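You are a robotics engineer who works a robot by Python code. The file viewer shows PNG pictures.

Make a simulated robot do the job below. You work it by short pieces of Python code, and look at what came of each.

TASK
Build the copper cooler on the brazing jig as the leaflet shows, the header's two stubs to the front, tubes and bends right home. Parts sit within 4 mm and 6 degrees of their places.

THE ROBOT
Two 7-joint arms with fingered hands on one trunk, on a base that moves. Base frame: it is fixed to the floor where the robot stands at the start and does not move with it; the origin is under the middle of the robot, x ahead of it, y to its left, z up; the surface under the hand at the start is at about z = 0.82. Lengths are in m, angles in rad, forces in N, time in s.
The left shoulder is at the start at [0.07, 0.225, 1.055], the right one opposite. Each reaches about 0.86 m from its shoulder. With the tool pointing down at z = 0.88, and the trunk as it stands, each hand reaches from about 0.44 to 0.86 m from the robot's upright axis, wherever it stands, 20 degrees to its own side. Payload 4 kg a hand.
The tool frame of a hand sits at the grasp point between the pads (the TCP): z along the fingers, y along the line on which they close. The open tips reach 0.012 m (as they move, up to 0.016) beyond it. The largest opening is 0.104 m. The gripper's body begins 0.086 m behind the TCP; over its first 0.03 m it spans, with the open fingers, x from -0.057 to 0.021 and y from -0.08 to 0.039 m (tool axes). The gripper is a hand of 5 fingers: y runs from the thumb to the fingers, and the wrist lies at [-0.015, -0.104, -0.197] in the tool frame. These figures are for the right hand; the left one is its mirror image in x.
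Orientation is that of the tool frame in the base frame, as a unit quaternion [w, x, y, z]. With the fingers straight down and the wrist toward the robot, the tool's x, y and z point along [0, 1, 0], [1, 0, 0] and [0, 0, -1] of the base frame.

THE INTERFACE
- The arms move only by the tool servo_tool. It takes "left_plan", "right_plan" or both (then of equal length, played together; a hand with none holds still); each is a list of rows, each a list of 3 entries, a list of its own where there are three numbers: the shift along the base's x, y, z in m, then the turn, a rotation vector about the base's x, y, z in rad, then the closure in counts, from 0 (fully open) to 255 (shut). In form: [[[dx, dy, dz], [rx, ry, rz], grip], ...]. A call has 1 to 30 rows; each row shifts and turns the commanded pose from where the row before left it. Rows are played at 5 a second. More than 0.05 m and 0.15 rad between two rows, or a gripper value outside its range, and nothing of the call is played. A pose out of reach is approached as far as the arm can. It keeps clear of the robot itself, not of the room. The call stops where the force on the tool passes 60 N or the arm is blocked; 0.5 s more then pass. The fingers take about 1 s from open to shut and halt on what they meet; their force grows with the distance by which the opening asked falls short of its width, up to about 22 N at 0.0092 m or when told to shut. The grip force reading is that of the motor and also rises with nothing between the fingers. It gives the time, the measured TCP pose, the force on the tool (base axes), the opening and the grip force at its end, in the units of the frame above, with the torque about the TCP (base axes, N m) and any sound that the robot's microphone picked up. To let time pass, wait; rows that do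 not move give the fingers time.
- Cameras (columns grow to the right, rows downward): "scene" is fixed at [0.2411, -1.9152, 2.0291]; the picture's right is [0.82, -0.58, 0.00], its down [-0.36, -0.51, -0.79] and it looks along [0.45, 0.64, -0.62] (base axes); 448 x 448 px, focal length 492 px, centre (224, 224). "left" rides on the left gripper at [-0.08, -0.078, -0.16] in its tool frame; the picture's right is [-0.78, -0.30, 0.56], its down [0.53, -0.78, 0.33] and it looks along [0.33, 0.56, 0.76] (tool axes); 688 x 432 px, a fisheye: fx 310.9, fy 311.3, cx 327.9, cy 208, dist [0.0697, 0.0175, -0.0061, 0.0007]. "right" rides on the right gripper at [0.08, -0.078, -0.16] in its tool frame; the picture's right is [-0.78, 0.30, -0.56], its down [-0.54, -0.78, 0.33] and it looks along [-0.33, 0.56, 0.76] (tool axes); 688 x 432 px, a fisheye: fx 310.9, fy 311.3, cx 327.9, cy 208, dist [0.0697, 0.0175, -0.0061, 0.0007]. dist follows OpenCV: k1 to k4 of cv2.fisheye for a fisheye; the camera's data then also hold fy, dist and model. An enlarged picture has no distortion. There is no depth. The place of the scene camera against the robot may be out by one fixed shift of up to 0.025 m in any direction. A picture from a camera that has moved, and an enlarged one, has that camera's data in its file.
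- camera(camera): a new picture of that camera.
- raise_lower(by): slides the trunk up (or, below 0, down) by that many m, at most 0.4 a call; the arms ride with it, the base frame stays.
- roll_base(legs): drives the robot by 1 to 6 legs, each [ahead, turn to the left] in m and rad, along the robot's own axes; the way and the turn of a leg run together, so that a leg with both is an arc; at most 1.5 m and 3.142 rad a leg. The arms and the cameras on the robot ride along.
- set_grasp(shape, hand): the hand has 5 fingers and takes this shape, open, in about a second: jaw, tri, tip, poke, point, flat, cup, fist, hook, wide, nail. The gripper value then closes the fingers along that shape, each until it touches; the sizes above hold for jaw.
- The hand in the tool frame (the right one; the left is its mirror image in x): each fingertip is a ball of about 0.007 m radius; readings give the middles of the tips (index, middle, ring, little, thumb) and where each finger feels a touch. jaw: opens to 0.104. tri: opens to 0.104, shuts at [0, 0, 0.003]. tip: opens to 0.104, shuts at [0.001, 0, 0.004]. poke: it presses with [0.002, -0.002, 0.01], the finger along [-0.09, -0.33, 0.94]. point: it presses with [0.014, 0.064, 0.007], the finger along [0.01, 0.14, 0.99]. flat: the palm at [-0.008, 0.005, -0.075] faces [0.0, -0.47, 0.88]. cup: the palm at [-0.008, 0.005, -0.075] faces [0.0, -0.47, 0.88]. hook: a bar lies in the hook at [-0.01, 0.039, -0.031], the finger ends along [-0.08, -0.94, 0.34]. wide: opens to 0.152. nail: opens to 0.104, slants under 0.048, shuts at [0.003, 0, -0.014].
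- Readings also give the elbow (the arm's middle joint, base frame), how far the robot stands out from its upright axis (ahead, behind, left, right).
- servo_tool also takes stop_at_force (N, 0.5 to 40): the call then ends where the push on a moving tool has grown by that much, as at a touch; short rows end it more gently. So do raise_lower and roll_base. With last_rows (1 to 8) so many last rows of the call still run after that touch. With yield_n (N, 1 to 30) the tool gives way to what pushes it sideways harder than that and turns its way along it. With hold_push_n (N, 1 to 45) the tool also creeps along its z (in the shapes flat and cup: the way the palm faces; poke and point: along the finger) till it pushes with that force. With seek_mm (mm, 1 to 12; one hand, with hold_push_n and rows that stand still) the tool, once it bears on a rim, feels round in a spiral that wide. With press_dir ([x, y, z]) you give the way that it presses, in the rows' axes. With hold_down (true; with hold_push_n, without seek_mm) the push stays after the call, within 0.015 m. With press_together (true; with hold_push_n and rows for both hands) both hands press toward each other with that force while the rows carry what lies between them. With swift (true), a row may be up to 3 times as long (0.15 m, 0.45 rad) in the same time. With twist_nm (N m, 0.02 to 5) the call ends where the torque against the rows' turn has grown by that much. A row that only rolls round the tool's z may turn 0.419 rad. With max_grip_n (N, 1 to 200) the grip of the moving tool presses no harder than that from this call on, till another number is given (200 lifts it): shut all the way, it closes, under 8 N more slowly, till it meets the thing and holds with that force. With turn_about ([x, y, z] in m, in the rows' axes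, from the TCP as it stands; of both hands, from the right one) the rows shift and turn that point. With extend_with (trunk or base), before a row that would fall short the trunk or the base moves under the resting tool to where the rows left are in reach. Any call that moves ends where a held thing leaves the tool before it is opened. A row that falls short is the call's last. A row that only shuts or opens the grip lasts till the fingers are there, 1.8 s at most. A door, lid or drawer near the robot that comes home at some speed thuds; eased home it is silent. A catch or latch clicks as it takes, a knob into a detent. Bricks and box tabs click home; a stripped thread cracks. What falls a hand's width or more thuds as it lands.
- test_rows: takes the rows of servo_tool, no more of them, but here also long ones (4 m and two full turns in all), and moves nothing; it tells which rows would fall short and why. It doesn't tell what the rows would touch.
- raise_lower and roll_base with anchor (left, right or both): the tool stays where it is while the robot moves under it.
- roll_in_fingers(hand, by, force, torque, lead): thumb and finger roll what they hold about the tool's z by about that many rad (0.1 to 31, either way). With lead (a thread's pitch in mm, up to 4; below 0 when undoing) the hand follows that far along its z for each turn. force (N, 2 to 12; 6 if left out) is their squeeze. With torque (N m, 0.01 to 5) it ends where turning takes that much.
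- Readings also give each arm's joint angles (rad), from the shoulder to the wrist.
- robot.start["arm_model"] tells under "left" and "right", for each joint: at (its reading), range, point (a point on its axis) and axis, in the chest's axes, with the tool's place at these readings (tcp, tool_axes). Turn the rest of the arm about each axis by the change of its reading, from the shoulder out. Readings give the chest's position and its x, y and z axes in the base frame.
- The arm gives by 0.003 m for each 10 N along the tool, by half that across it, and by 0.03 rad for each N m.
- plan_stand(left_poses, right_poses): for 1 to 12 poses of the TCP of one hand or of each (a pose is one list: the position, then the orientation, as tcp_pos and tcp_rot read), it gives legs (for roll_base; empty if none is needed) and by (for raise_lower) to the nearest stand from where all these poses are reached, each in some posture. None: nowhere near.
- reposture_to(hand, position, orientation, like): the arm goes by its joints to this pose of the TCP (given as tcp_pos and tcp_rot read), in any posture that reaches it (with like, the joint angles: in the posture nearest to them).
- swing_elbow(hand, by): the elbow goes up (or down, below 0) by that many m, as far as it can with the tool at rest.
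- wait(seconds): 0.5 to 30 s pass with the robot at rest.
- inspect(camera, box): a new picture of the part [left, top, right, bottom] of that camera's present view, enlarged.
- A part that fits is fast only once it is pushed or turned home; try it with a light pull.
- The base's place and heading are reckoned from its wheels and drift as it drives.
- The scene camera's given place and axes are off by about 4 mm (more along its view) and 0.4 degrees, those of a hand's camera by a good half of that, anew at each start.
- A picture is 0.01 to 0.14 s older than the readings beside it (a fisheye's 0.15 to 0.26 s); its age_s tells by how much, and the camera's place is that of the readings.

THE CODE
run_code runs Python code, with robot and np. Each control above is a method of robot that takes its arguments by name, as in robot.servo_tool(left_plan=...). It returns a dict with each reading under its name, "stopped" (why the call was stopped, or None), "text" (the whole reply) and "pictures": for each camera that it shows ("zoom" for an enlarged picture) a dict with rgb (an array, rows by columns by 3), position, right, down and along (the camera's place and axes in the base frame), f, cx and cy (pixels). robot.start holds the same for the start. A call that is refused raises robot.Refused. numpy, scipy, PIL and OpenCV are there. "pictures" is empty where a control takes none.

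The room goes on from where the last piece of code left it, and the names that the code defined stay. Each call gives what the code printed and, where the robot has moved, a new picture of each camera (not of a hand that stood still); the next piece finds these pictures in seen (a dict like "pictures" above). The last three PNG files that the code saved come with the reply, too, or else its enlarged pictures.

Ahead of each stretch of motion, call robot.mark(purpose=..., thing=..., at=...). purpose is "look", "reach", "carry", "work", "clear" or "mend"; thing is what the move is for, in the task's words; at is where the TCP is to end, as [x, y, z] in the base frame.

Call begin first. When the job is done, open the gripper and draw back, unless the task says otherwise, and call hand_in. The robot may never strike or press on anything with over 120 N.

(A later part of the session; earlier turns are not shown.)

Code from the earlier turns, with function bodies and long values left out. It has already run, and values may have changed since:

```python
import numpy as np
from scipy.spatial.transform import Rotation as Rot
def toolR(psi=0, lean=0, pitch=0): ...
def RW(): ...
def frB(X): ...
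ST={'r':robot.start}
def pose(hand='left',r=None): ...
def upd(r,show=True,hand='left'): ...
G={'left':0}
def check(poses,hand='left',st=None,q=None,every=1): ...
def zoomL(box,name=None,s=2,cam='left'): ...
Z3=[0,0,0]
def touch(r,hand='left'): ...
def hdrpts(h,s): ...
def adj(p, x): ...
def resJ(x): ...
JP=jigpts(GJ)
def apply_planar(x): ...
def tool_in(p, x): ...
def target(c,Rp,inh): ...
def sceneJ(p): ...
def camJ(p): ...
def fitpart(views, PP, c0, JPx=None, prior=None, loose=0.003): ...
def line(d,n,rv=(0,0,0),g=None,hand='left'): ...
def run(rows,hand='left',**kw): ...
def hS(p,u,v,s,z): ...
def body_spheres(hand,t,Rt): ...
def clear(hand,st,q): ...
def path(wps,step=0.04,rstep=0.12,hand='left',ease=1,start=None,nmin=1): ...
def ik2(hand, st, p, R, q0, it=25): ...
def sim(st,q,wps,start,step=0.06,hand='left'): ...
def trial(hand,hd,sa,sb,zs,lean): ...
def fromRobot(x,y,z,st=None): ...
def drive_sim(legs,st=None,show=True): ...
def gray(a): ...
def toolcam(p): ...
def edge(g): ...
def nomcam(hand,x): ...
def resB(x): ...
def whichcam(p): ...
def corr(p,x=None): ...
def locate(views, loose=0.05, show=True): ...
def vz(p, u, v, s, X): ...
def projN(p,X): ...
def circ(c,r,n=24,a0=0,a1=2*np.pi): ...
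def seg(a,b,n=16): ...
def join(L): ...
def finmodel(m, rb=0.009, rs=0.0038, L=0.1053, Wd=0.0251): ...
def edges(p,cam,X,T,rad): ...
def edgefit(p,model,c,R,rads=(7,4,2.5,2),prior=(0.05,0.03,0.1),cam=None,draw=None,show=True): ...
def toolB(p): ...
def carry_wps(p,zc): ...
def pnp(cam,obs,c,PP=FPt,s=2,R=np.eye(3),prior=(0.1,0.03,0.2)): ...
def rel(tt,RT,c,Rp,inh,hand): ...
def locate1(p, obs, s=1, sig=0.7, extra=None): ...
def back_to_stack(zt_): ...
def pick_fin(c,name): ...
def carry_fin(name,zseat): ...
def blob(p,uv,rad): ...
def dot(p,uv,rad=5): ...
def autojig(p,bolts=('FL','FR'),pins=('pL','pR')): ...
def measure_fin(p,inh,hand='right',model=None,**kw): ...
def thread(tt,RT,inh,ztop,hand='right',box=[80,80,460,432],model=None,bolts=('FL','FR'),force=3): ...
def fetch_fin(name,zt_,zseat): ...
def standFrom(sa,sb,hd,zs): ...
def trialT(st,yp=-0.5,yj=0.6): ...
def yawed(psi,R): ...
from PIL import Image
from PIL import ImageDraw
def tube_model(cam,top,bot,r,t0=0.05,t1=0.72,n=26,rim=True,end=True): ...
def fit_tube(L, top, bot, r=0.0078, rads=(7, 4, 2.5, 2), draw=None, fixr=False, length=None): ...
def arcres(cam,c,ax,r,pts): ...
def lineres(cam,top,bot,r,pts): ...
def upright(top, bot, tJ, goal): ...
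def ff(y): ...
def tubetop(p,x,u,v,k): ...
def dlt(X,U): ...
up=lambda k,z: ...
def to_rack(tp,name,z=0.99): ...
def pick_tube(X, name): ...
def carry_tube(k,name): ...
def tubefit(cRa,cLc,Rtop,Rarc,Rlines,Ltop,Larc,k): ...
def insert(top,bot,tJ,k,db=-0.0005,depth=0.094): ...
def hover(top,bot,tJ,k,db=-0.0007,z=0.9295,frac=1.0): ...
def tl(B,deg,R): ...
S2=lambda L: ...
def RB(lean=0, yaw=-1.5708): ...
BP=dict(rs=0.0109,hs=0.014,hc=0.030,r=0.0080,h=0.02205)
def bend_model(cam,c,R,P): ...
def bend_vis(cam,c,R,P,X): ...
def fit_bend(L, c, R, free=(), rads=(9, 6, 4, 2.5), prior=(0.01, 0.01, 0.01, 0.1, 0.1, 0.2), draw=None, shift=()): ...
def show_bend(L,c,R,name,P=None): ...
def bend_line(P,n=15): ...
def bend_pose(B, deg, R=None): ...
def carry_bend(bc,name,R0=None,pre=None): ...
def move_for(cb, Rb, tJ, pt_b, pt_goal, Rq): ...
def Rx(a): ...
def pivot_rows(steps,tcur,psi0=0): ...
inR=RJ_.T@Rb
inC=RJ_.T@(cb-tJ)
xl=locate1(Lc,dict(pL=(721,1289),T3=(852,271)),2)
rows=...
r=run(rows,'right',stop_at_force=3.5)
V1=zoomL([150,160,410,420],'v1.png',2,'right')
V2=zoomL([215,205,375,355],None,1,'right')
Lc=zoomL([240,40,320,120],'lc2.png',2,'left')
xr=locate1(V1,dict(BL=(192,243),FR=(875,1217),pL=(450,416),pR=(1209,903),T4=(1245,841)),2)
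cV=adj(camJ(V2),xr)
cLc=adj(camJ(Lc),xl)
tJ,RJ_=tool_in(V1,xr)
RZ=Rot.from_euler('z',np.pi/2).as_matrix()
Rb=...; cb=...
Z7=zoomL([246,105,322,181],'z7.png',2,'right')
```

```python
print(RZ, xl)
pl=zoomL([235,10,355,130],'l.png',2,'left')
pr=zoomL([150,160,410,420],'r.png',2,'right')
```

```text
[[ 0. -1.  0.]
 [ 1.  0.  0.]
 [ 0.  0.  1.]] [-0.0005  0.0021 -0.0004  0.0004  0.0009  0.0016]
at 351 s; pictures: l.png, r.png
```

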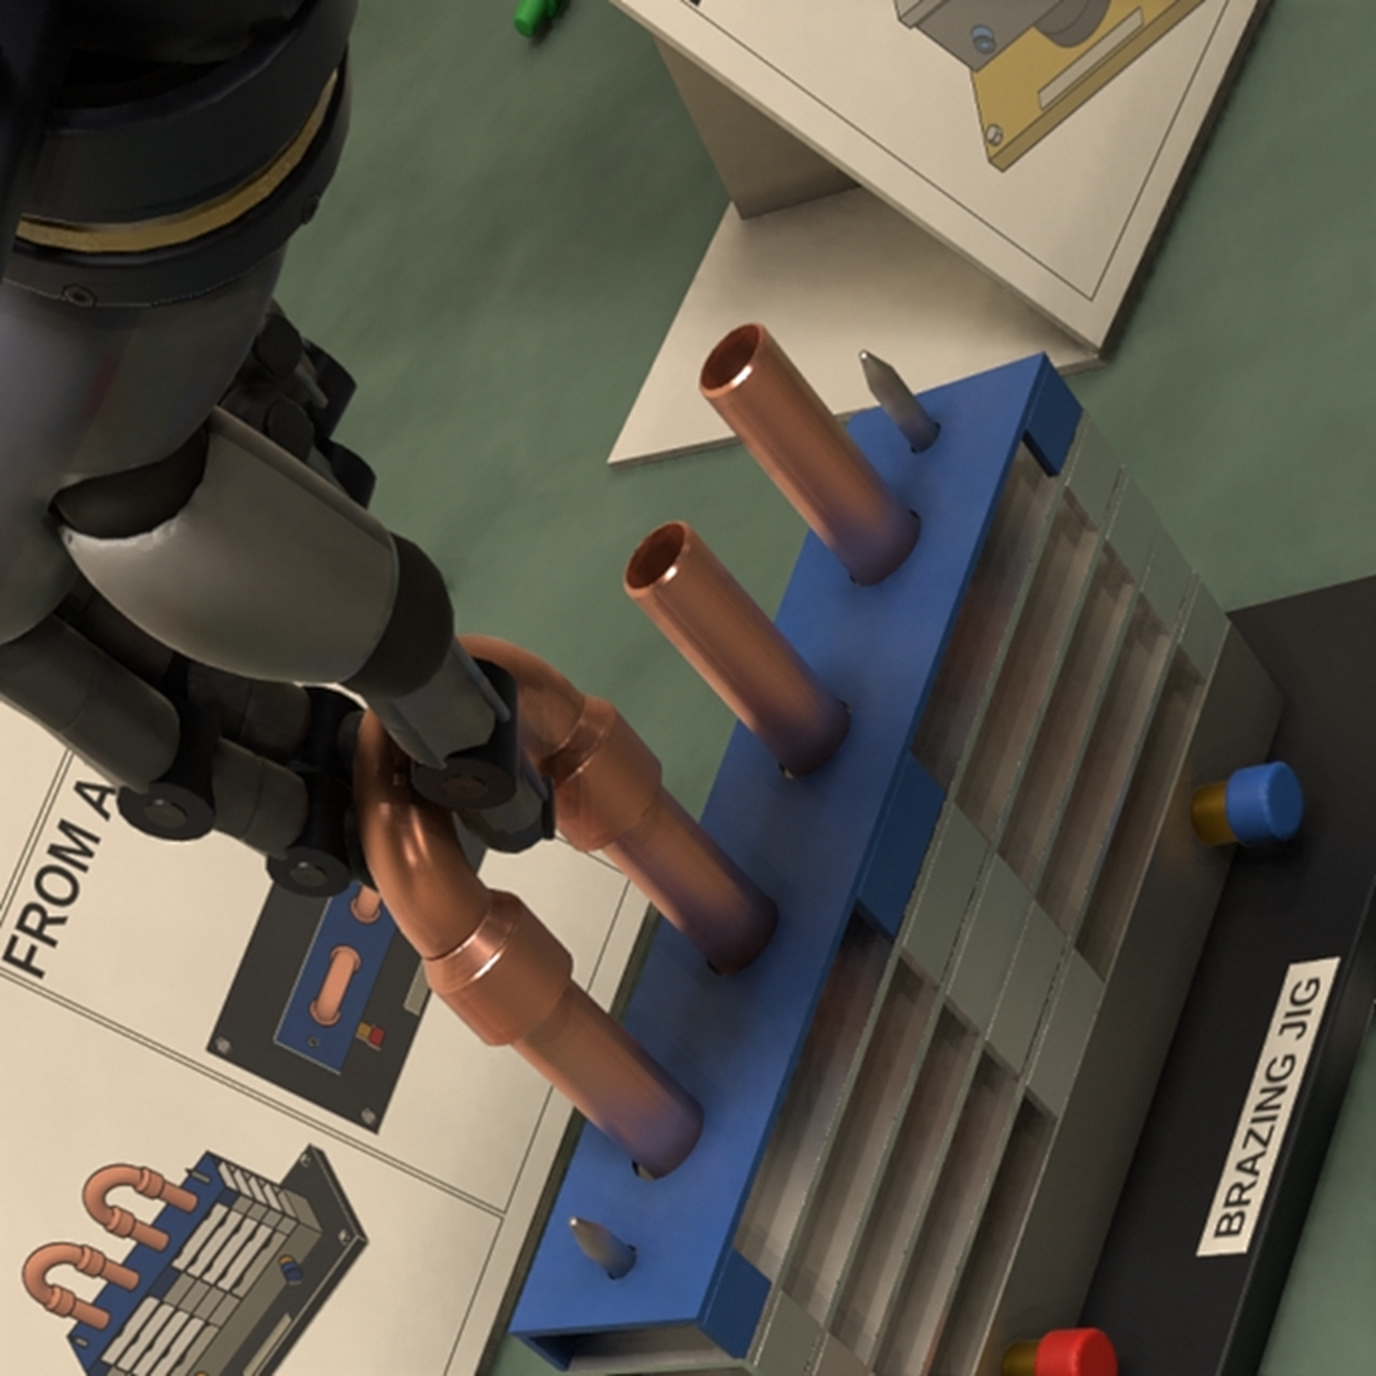

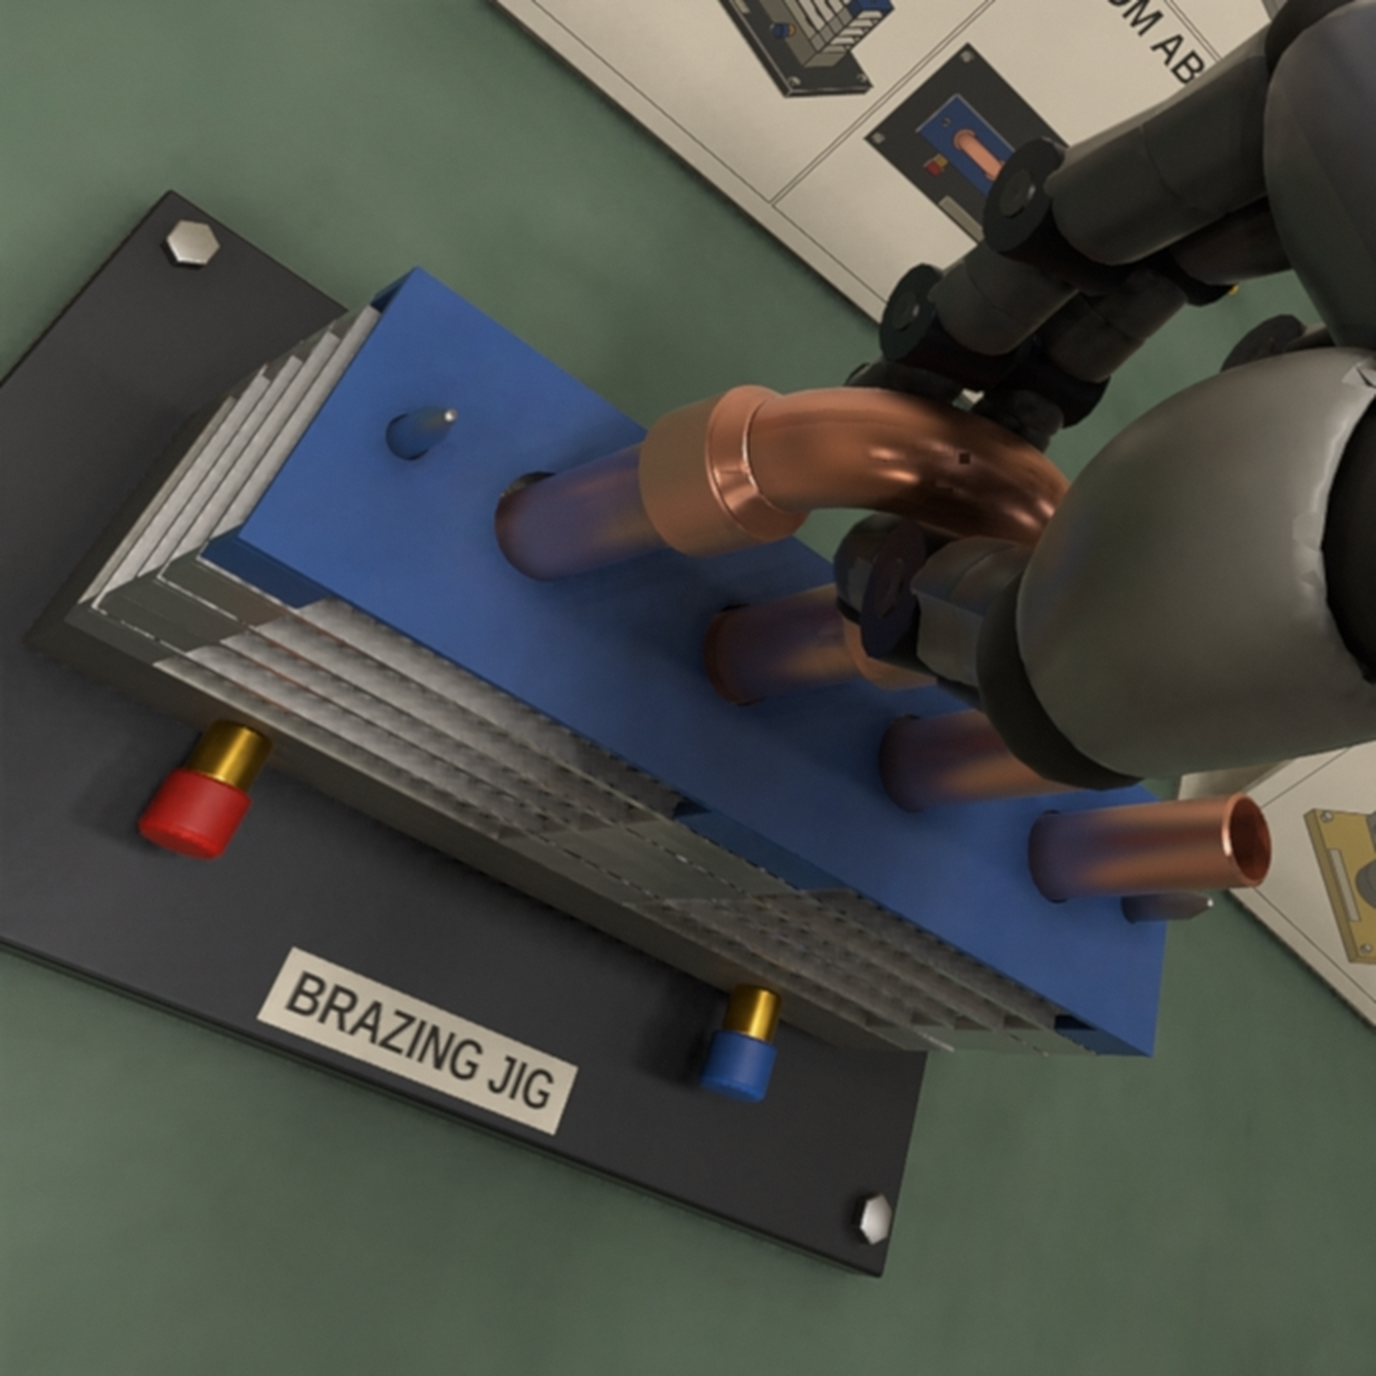

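```python
im=Image.fromarray(Z7['rgb']); im=im.resize((im.width*2,im.height*2),Image.LANCZOS); 
aF,aB=JP['HcFL'][0],JP['HcBL'][0]; bL,bR=JP['HcFL'][1],JP['HcFR'][1]
X=[[aF,bL,0.9267],[aB,bL,0.9267],[aF,bR,0.9267],[aB,bR,0.9267]]+[JP[k] for k in ['HbFL','HbFR','HbBR','HcFL','HcFR','FL','FR','BR','pL','pR']]
U=[(632,286),(767,284),(1055,968),(1177,965),(386,529),(824,1188),(944,1184),(452,470),(882,1131),(265,458),(792,1245),(1056,1233),(762,293),(1145,880)]
fz=dlt(X,U)
print([np.round(fz(x)-u,1) for x,u in zip(X,U)])
d=ImageDraw.Draw(im)
for zb,col in((0.960,(0,255,255)),):
  for k in range(4):
    T=JP['T%d'%(k+1)]
    for z in (zb,zb+BP['hs']):
        for a in np.linspace(0,2*np.pi,24):
            u,v=fz([0.45+BP['rs']*np.cos(a),JP['Hh%d'%(k+1)][1]+BP['rs']*np.sin(a),z]); d.ellipse([u-1,v-1,u+1,v+1],fill=col)
im.save('z7.png')
```

```text
[array([ 1.6, -1. ]), array([-0.9,  0.7]), array([0.8, 0.4]), array([-0.7, -0.6]), array([0.7, 2.8]), array([-2.7,  0.6]), array([-2.5, -0.5]), array([-4.9,  1.4]), array([-3.2,  3.7]), array([ 2.6, -3.8]), array([ 3.7, -1.7]), array([ 4.5, -1.6]), array([ 1.6, -0.1]), array([-0.7, -0.4])]
at 351 s; pictures: z7.png
```

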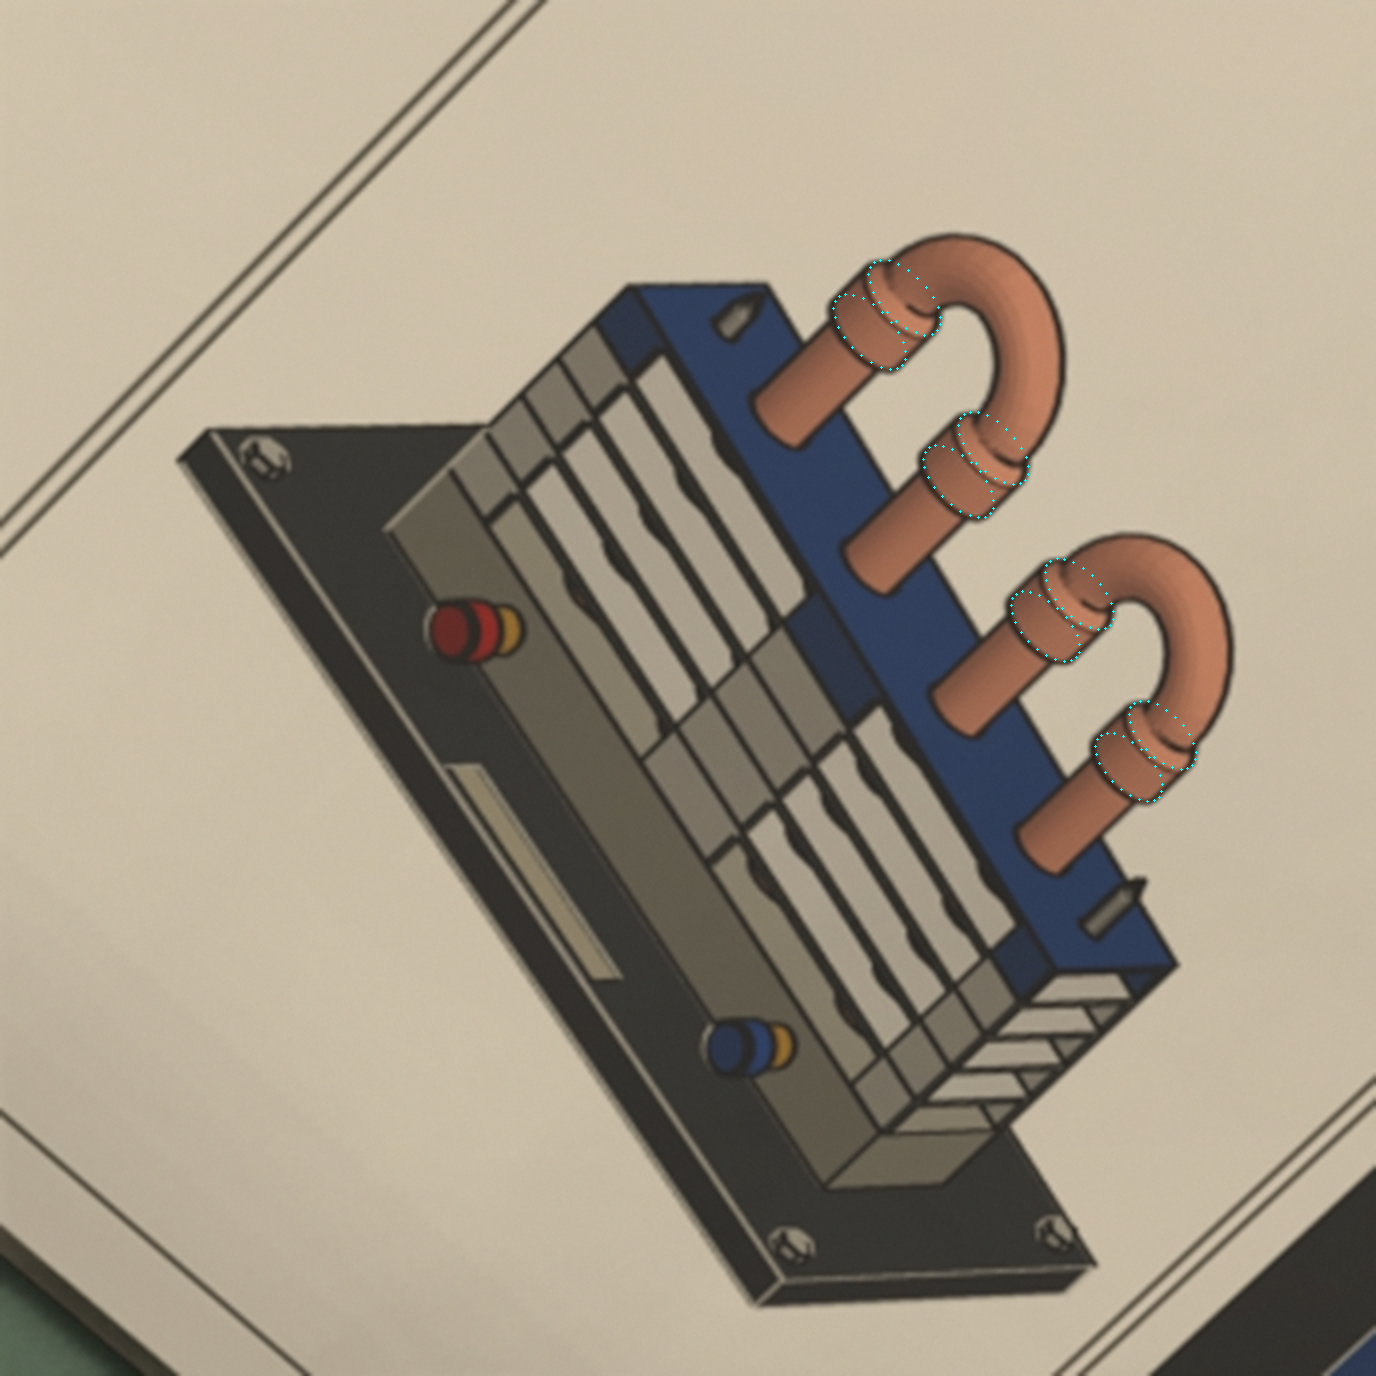

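```python
p,R=pose('right'); print(p, ST['r']['right_fingertips'])
robot.mark(purpose='reach',thing='first return bend',at=list(frB([0.4505,-0.498,1.032])))
Rm=Rot.from_rotvec(0.5*Rot.from_matrix(toolR(0)@R.T).as_rotvec()).as_matrix()@R
G0=G['right']; G['right']=175
wps=[([0.451,-0.499,1.010],Rm,175),([0.4505,-0.498,1.032],toolR(0),175)]
rows,poses=path(wps,hand='right',step=0.012,rstep=0.07,ease=1)
rows=[[Z3,Z3,175]]+rows
G['right']=G0
print(len(rows),robot.test_rows(right_plan=rows)['text'][:200])
check(poses,'right',every=2)
```

```text
[ 0.4523 -0.4997  0.9916] [[0.0087, 0.0087, 0.0042], [-0.0089, 0.0102, 0.0038], [-0.0257, -0.0076, -0.0573], [-0.038, -0.007, -0.0634], [-0.0006, -0.0109, 0.0032]]
6 every row is in reach
right fingertips at the last pose, as now bent (base frame): [[0.566, -0.358, 1.028], [0.572, -0.374, 1.028], [0.56, -0.395, 1.089], [0.562, -0.407, 1.095], [0.549, -0.372, 1.029
0 [ 0.452 -0.5    0.996] e0.000 elb [ 0.33 -0.79  1.22] [ 1.4 -0.3 -1.6  0.9  0.7 -1.6  1.6] {}
2 [ 0.451 -0.499  1.016] e0.000 elb [ 0.35 -0.81  1.23] [ 1.4 -0.3 -1.6  1.   0.7 -1.6  1.6] {}
4 [ 0.45  -0.498  1.032] e0.000 elb [ 0.36 -0.82  1.23] [ 1.4 -0.2 -1.5  1.1  0.7 -1.6  1.6] {}
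at 351 s; pictures: scene
```

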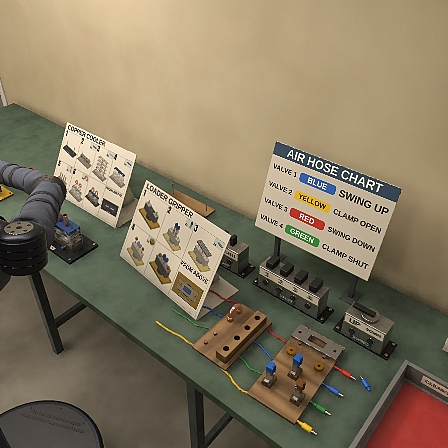

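```python
r=run(rows,'right',stop_at_force=4)
upd(robot.wait(seconds=0.5),False)
pl=zoomL([240,40,320,120],'l.png',2,'left')
pr=zoomL([150,160,410,420],'r.png',2,'right')
c1,R1,_=fit_bend([(pl,adj(camJ(pl),xl))],[0.4502,-0.5015,0.963],Rx(0.05)@RZ,prior=(0.002,0.003,0.01,0.1,0.05,0.03),draw='fit.png')
print([np.round(c1+R1@[s*BP['h'],0,0],4) for s in(1,-1)])
```

```text
t 353.7 stop: None | tcp [ 0.4519 -0.4996  1.0323] F [-0.7, -0.2, -0.3] T [0.01, 0.02, 0.03] open 0.03 grip 0.0
   stand [-0.051 -0.851  0.413  1.283] elbow [ 0.3606 -0.8274  1.2294] q [1.398, -0.185, -1.499, 1.086, 0.728, -1.639, 1.648] {}
    ["right joints allow a turn about the tool's z of: [0.349, -2.269]"]
bend c [ 0.4534 -0.5021  0.9592] rot [ 0.002 -0.015  1.567] {} [] n [87] med 0.26
[array([ 0.4535, -0.4801,  0.9594]), array([ 0.4533, -0.5242,  0.959 ])]
at 354 s; pictures: scene, right, l.png, r.png, fit.png
```

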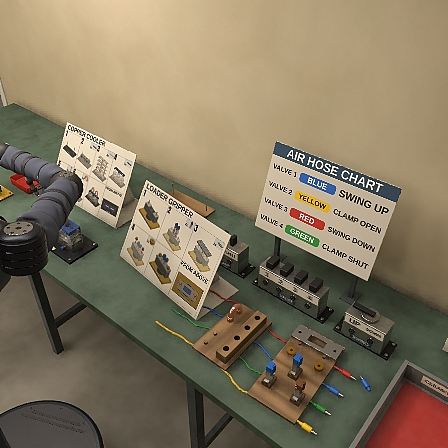

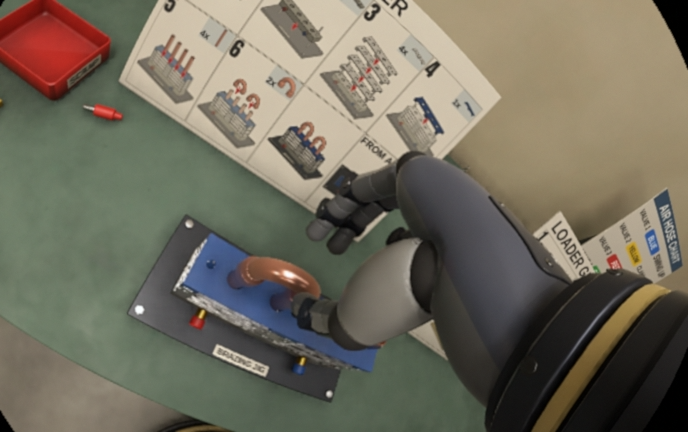

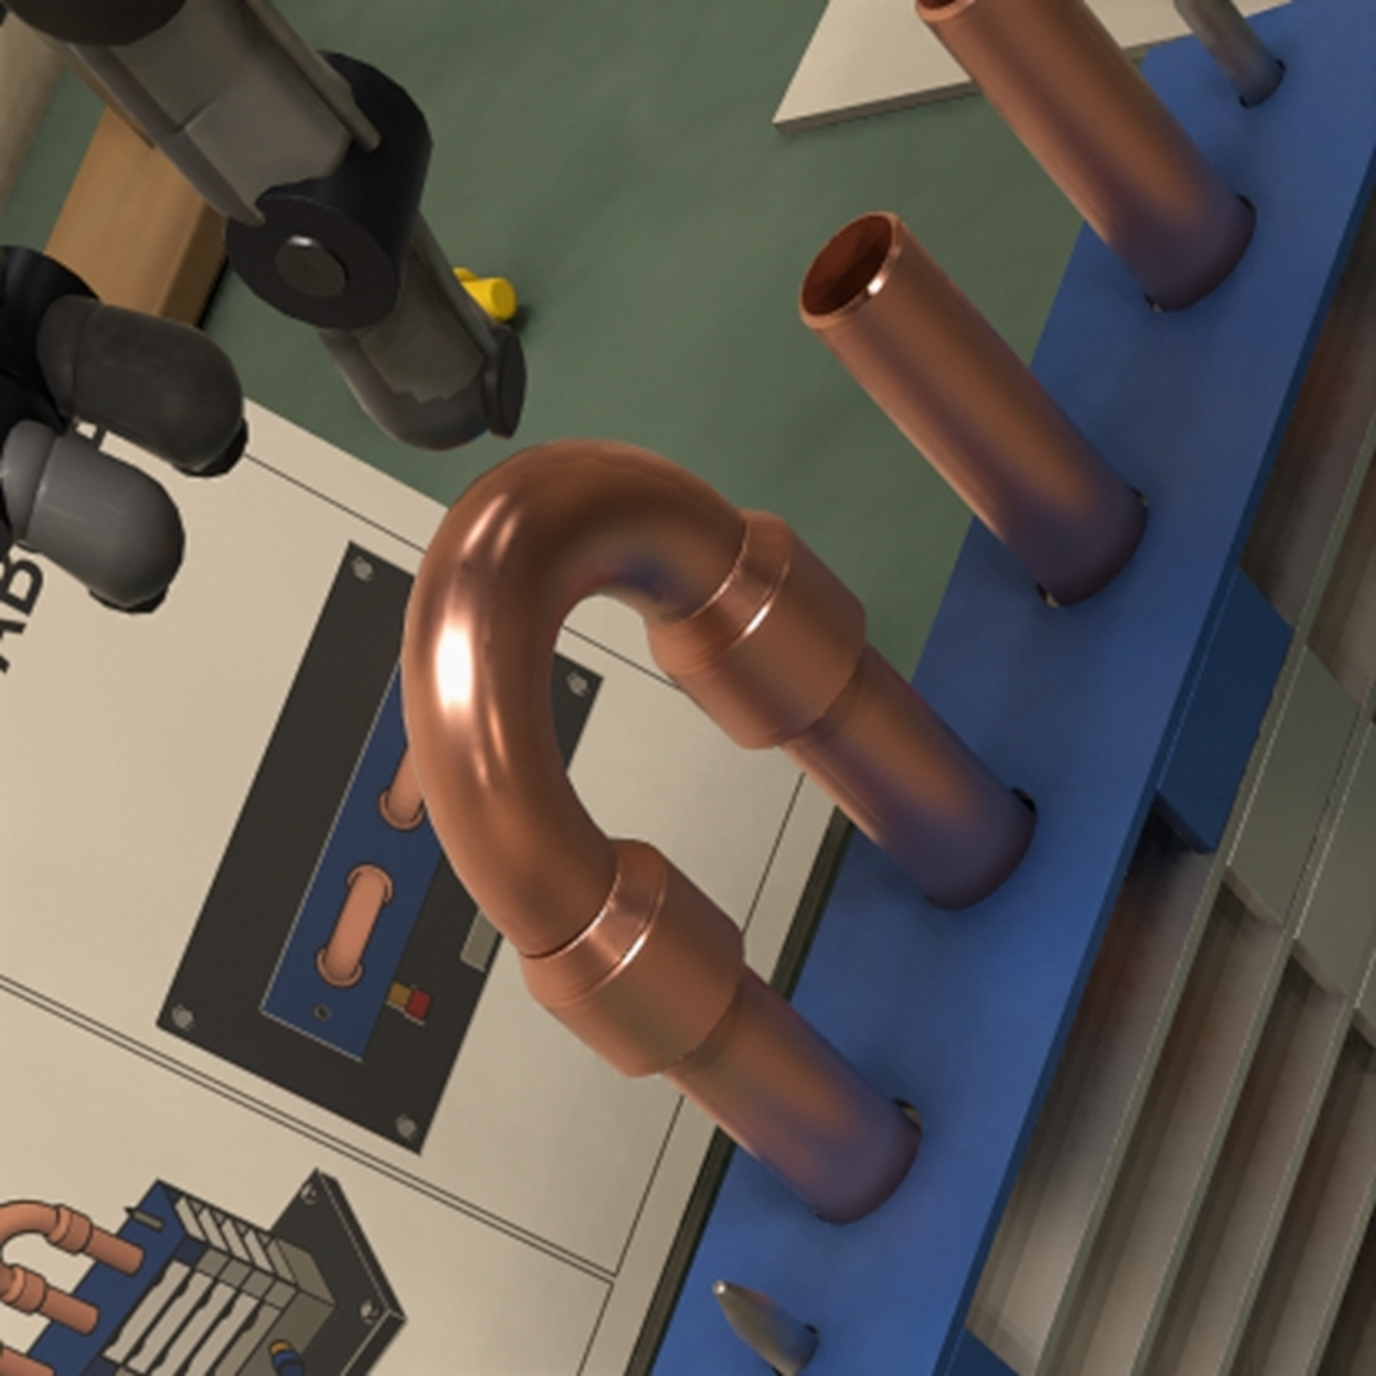

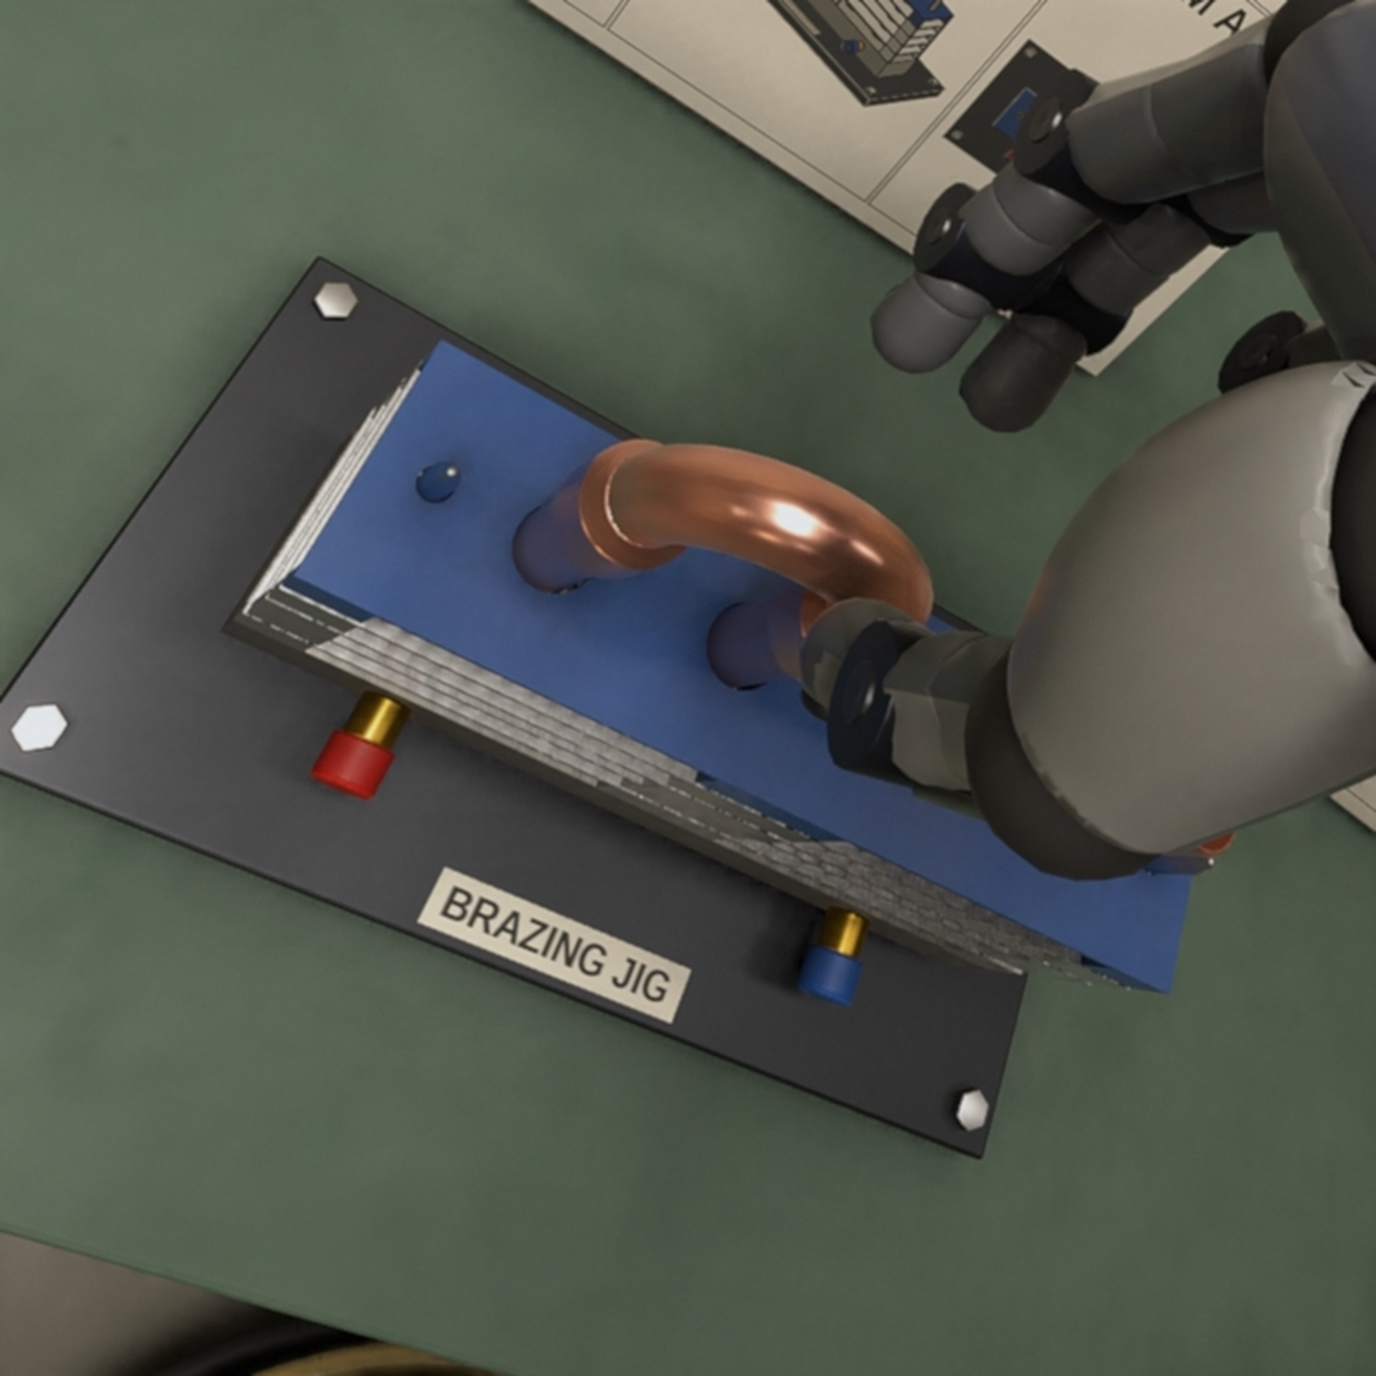

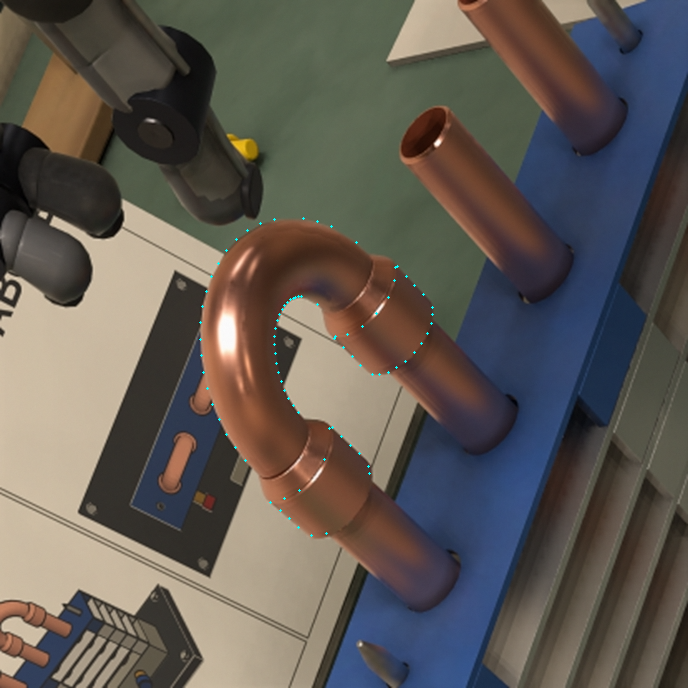

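```python
x=locate1(pr,{'BR':(1186,860)} if False else {'FL':(0,775),'FR':(982,1143),'BL':(320,258),'pL':(452,472),'pR':(1211,861)},2)
pr2=zoomL([215,205,375,355],'r2.png',1,'right')
c1,R1,_=fit_bend([(pl,adj(camJ(pl),xl)),(pr2,adj(camJ(pr2),x))],[0.451,-0.5015,0.9605],RZ,prior=(0.004,0.004,0.01,0.1,0.05,0.03),draw='fit.png')
print([np.round(c1+R1@[s*BP['h'],0,0],4) for s in(1,-1)])
print(tool_in(pr,x)[0])
```

```text
cam corr [ 0.0023  0.0005 -0.0133 -0.013  -0.0137 -0.0081] [  1.  -15.9  -2.   -8.4  -3.5  20.1  -5.9   1.2   9.8   5.8]
bend c [ 0.4504 -0.5002  0.9608] rot [-0.005 -0.005  1.578] {} [] n [98, 22] med 0.3
[array([ 0.4503, -0.4782,  0.9608]), array([ 0.4506, -0.5223,  0.9608])]
[ 0.4567 -0.5011  1.0211]
at 354 s; pictures: r2.png, fit.png
```

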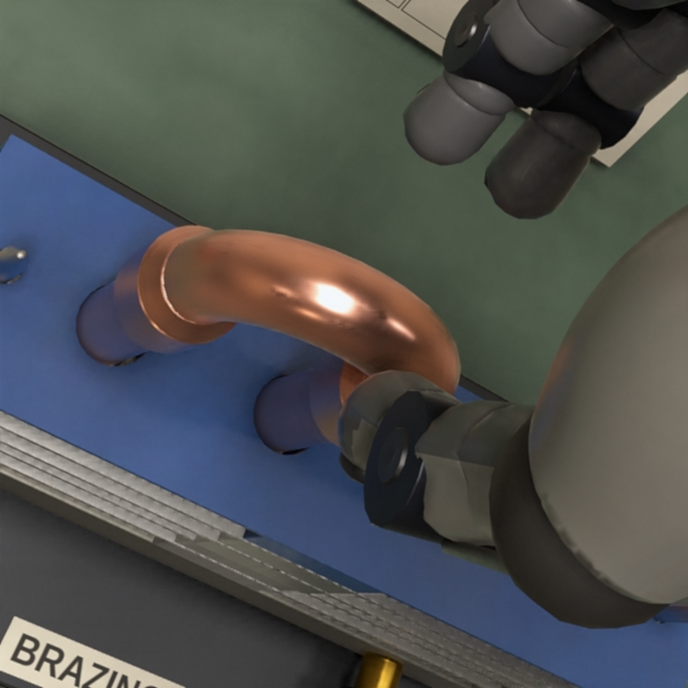

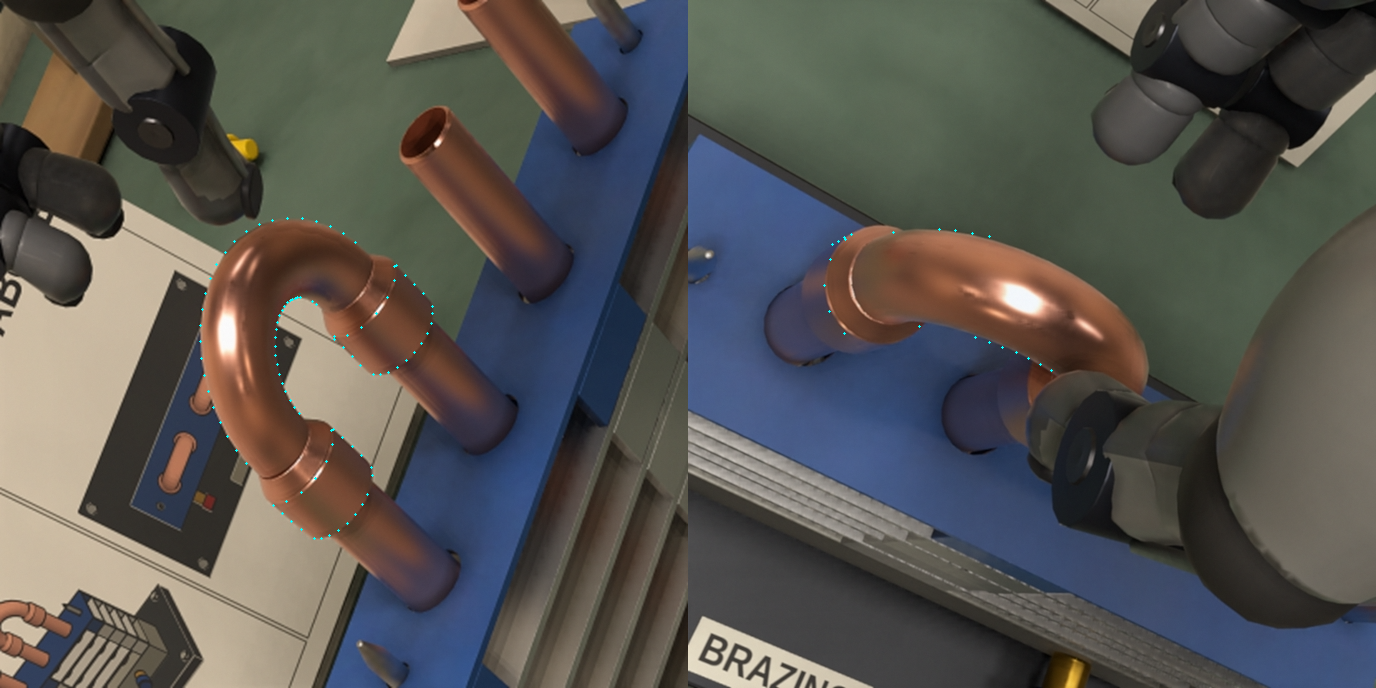

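```python
aF,aB=JP['HcFL'][0],JP['HcBL'][0]; bL,bR=JP['HcFL'][1],JP['HcFR'][1]
JP['qFL']=[aF,bL,0.9267];JP['qBL']=[aB,bL,0.9267];JP['qFR']=[aF,bR,0.9267];JP['qBR']=[aB,bR,0.9267]
x=locate1(pr,{'FR':(982,1143),'BL':(320,258),'pL':(452,472),'pR':(1211,861),'qFL':(295,578),'qBL':(440,340),'qFR':(1170,991)},2)
c1,R1,_=fit_bend([(pl,adj(camJ(pl),xl)),(pr2,adj(camJ(pr2),x))],[0.451,-0.5015,0.9605],RZ,prior=(0.004,0.004,0.01,0.1,0.05,0.03))
print([np.round(c1+R1@[s*BP['h'],0,0],4) for s in(1,-1)])
tJ,RJ=tool_in(pr,x); print(tJ,pose('right')[0])
```

```text
cam corr [ 0.002   0.0016 -0.0077 -0.0114 -0.0044  0.0045] [ -5.4 -14.    5.2  16.8  -0.4  -3.7   4.7   3.5  -4.7  -2.9  -1.   -3.6   2.1   6.2]
bend c [ 0.4497 -0.4997  0.9614] rot [-0.011 -0.009  1.578] {} [] n [100, 33] med 0.34
[array([ 0.4495, -0.4776,  0.9614]), array([ 0.4498, -0.5217,  0.9614])]
[ 0.4545 -0.4997  1.0258] [ 0.452  -0.4995  1.0323]
at 354 s; pictures: none, as the robot has not moved
```

```python
x=locate1(pr,{'FL':(38,727),'FR':(973,1110),'BL':(335,299),'pL':(452,472),'pR':(1211,861),'qFL':(295,578),'qBL':(440,340),'qFR':(1170,991)},2)
c1,R1,_=fit_bend([(pl,adj(camJ(pl),xl)),(pr2,adj(camJ(pr2),x))],[0.451,-0.5015,0.9605],RZ,prior=(0.004,0.004,0.01,0.1,0.05,0.03))
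print([np.round(c1+R1@[s*BP['h'],0,0],4) for s in(1,-1)])
tJ,RJ=tool_in(pr,x); print(tJ,pose('right')[0])
```

```text
cam corr [ 0.0007  0.0008 -0.0011 -0.0016 -0.0035 -0.0006] [ 0.7 -0.4  0.5 -1.1  0.2 -0.1  0.3 -0.4  0.6 -0.4 -1.1 -0.4 -0.2  1.3 -0.7  1.3]
bend c [ 0.4503 -0.5001  0.9609] rot [-0.005 -0.003  1.575] {} [] n [97, 49] med 0.27
[array([ 0.4502, -0.4781,  0.9609]), array([ 0.4504, -0.5222,  0.9609])]
[ 0.4533 -0.499   1.0316] [ 0.452  -0.4995  1.0323]
at 354 s; pictures: none, as the robot has not moved
```

```python
robot.mark(purpose='work',thing='first return bend',at=list(frB([0.449,-0.5006,1.013])))
rows=line([-0.0015,-0.0005,-0.003],1,g=215,hand='right')+line([-0.0015,-0.0006,-0.004],1,g=255,hand='right')+line([0,0,-0.004],1,g=255,hand='right')+line([0,0,-0.016],8,g=255,hand='right')
t_=robot.test_rows(right_plan=rows)['text']; print(t_[:40]); assert t_.startswith('every')
r=run(rows,'right',stop_at_force=8)
print(r['right_fingertips'],touch(r,'right'))
pl2=zoomL([240,40,320,120],'l.png',2,'left')
c1,R1,_=fit_bend([(pl2,adj(camJ(pl2),xl))],[0.4503,-0.5001,0.9609],RZ,prior=(0.0003,0.004,0.01,0.1,0.05,0.03))
```

```text
every row is in reach
right fingertips a
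t 356.6 stop: stopped in row 9 (right hand): the force on the tool changed by as much as was asked; the commanded pose now lies on the row's line, as far along as the tool got | tcp [ 0.4487 -0.5003  1.0153] F [-0.1, 1.0, -0.7] T [0.01, 0.01, 0.05] open 0.0 grip 22.1
   stand [-0.051 -0.851  0.415  1.282] elbow [ 0.3598 -0.827   1.2201] q [1.367, -0.185, -1.513, 1.091, 0.702, -1.627, 1.669] {}
    ["right joints allow a turn about the tool's z of: [0.349, -2.269]", "stopped in row 9 (right hand): the force on the tool changed by as much as was asked; the commanded pose now lies on the row's line, as far along as the tool got"]
[[0.0084, -0.001, 0.0027], [-0.0086, 0.0032, 0.0031], [-0.0251, -0.0054, -0.0634], [-0.0356, -0.0065, -0.068], [0.0015, 0.0007, 0.0015]] []
bend c [ 0.4516 -0.5013  0.9617] rot [0.012 0.008 1.567] {} [] n [90] med 0.23
at 357 s; pictures: scene, right, l.png
```

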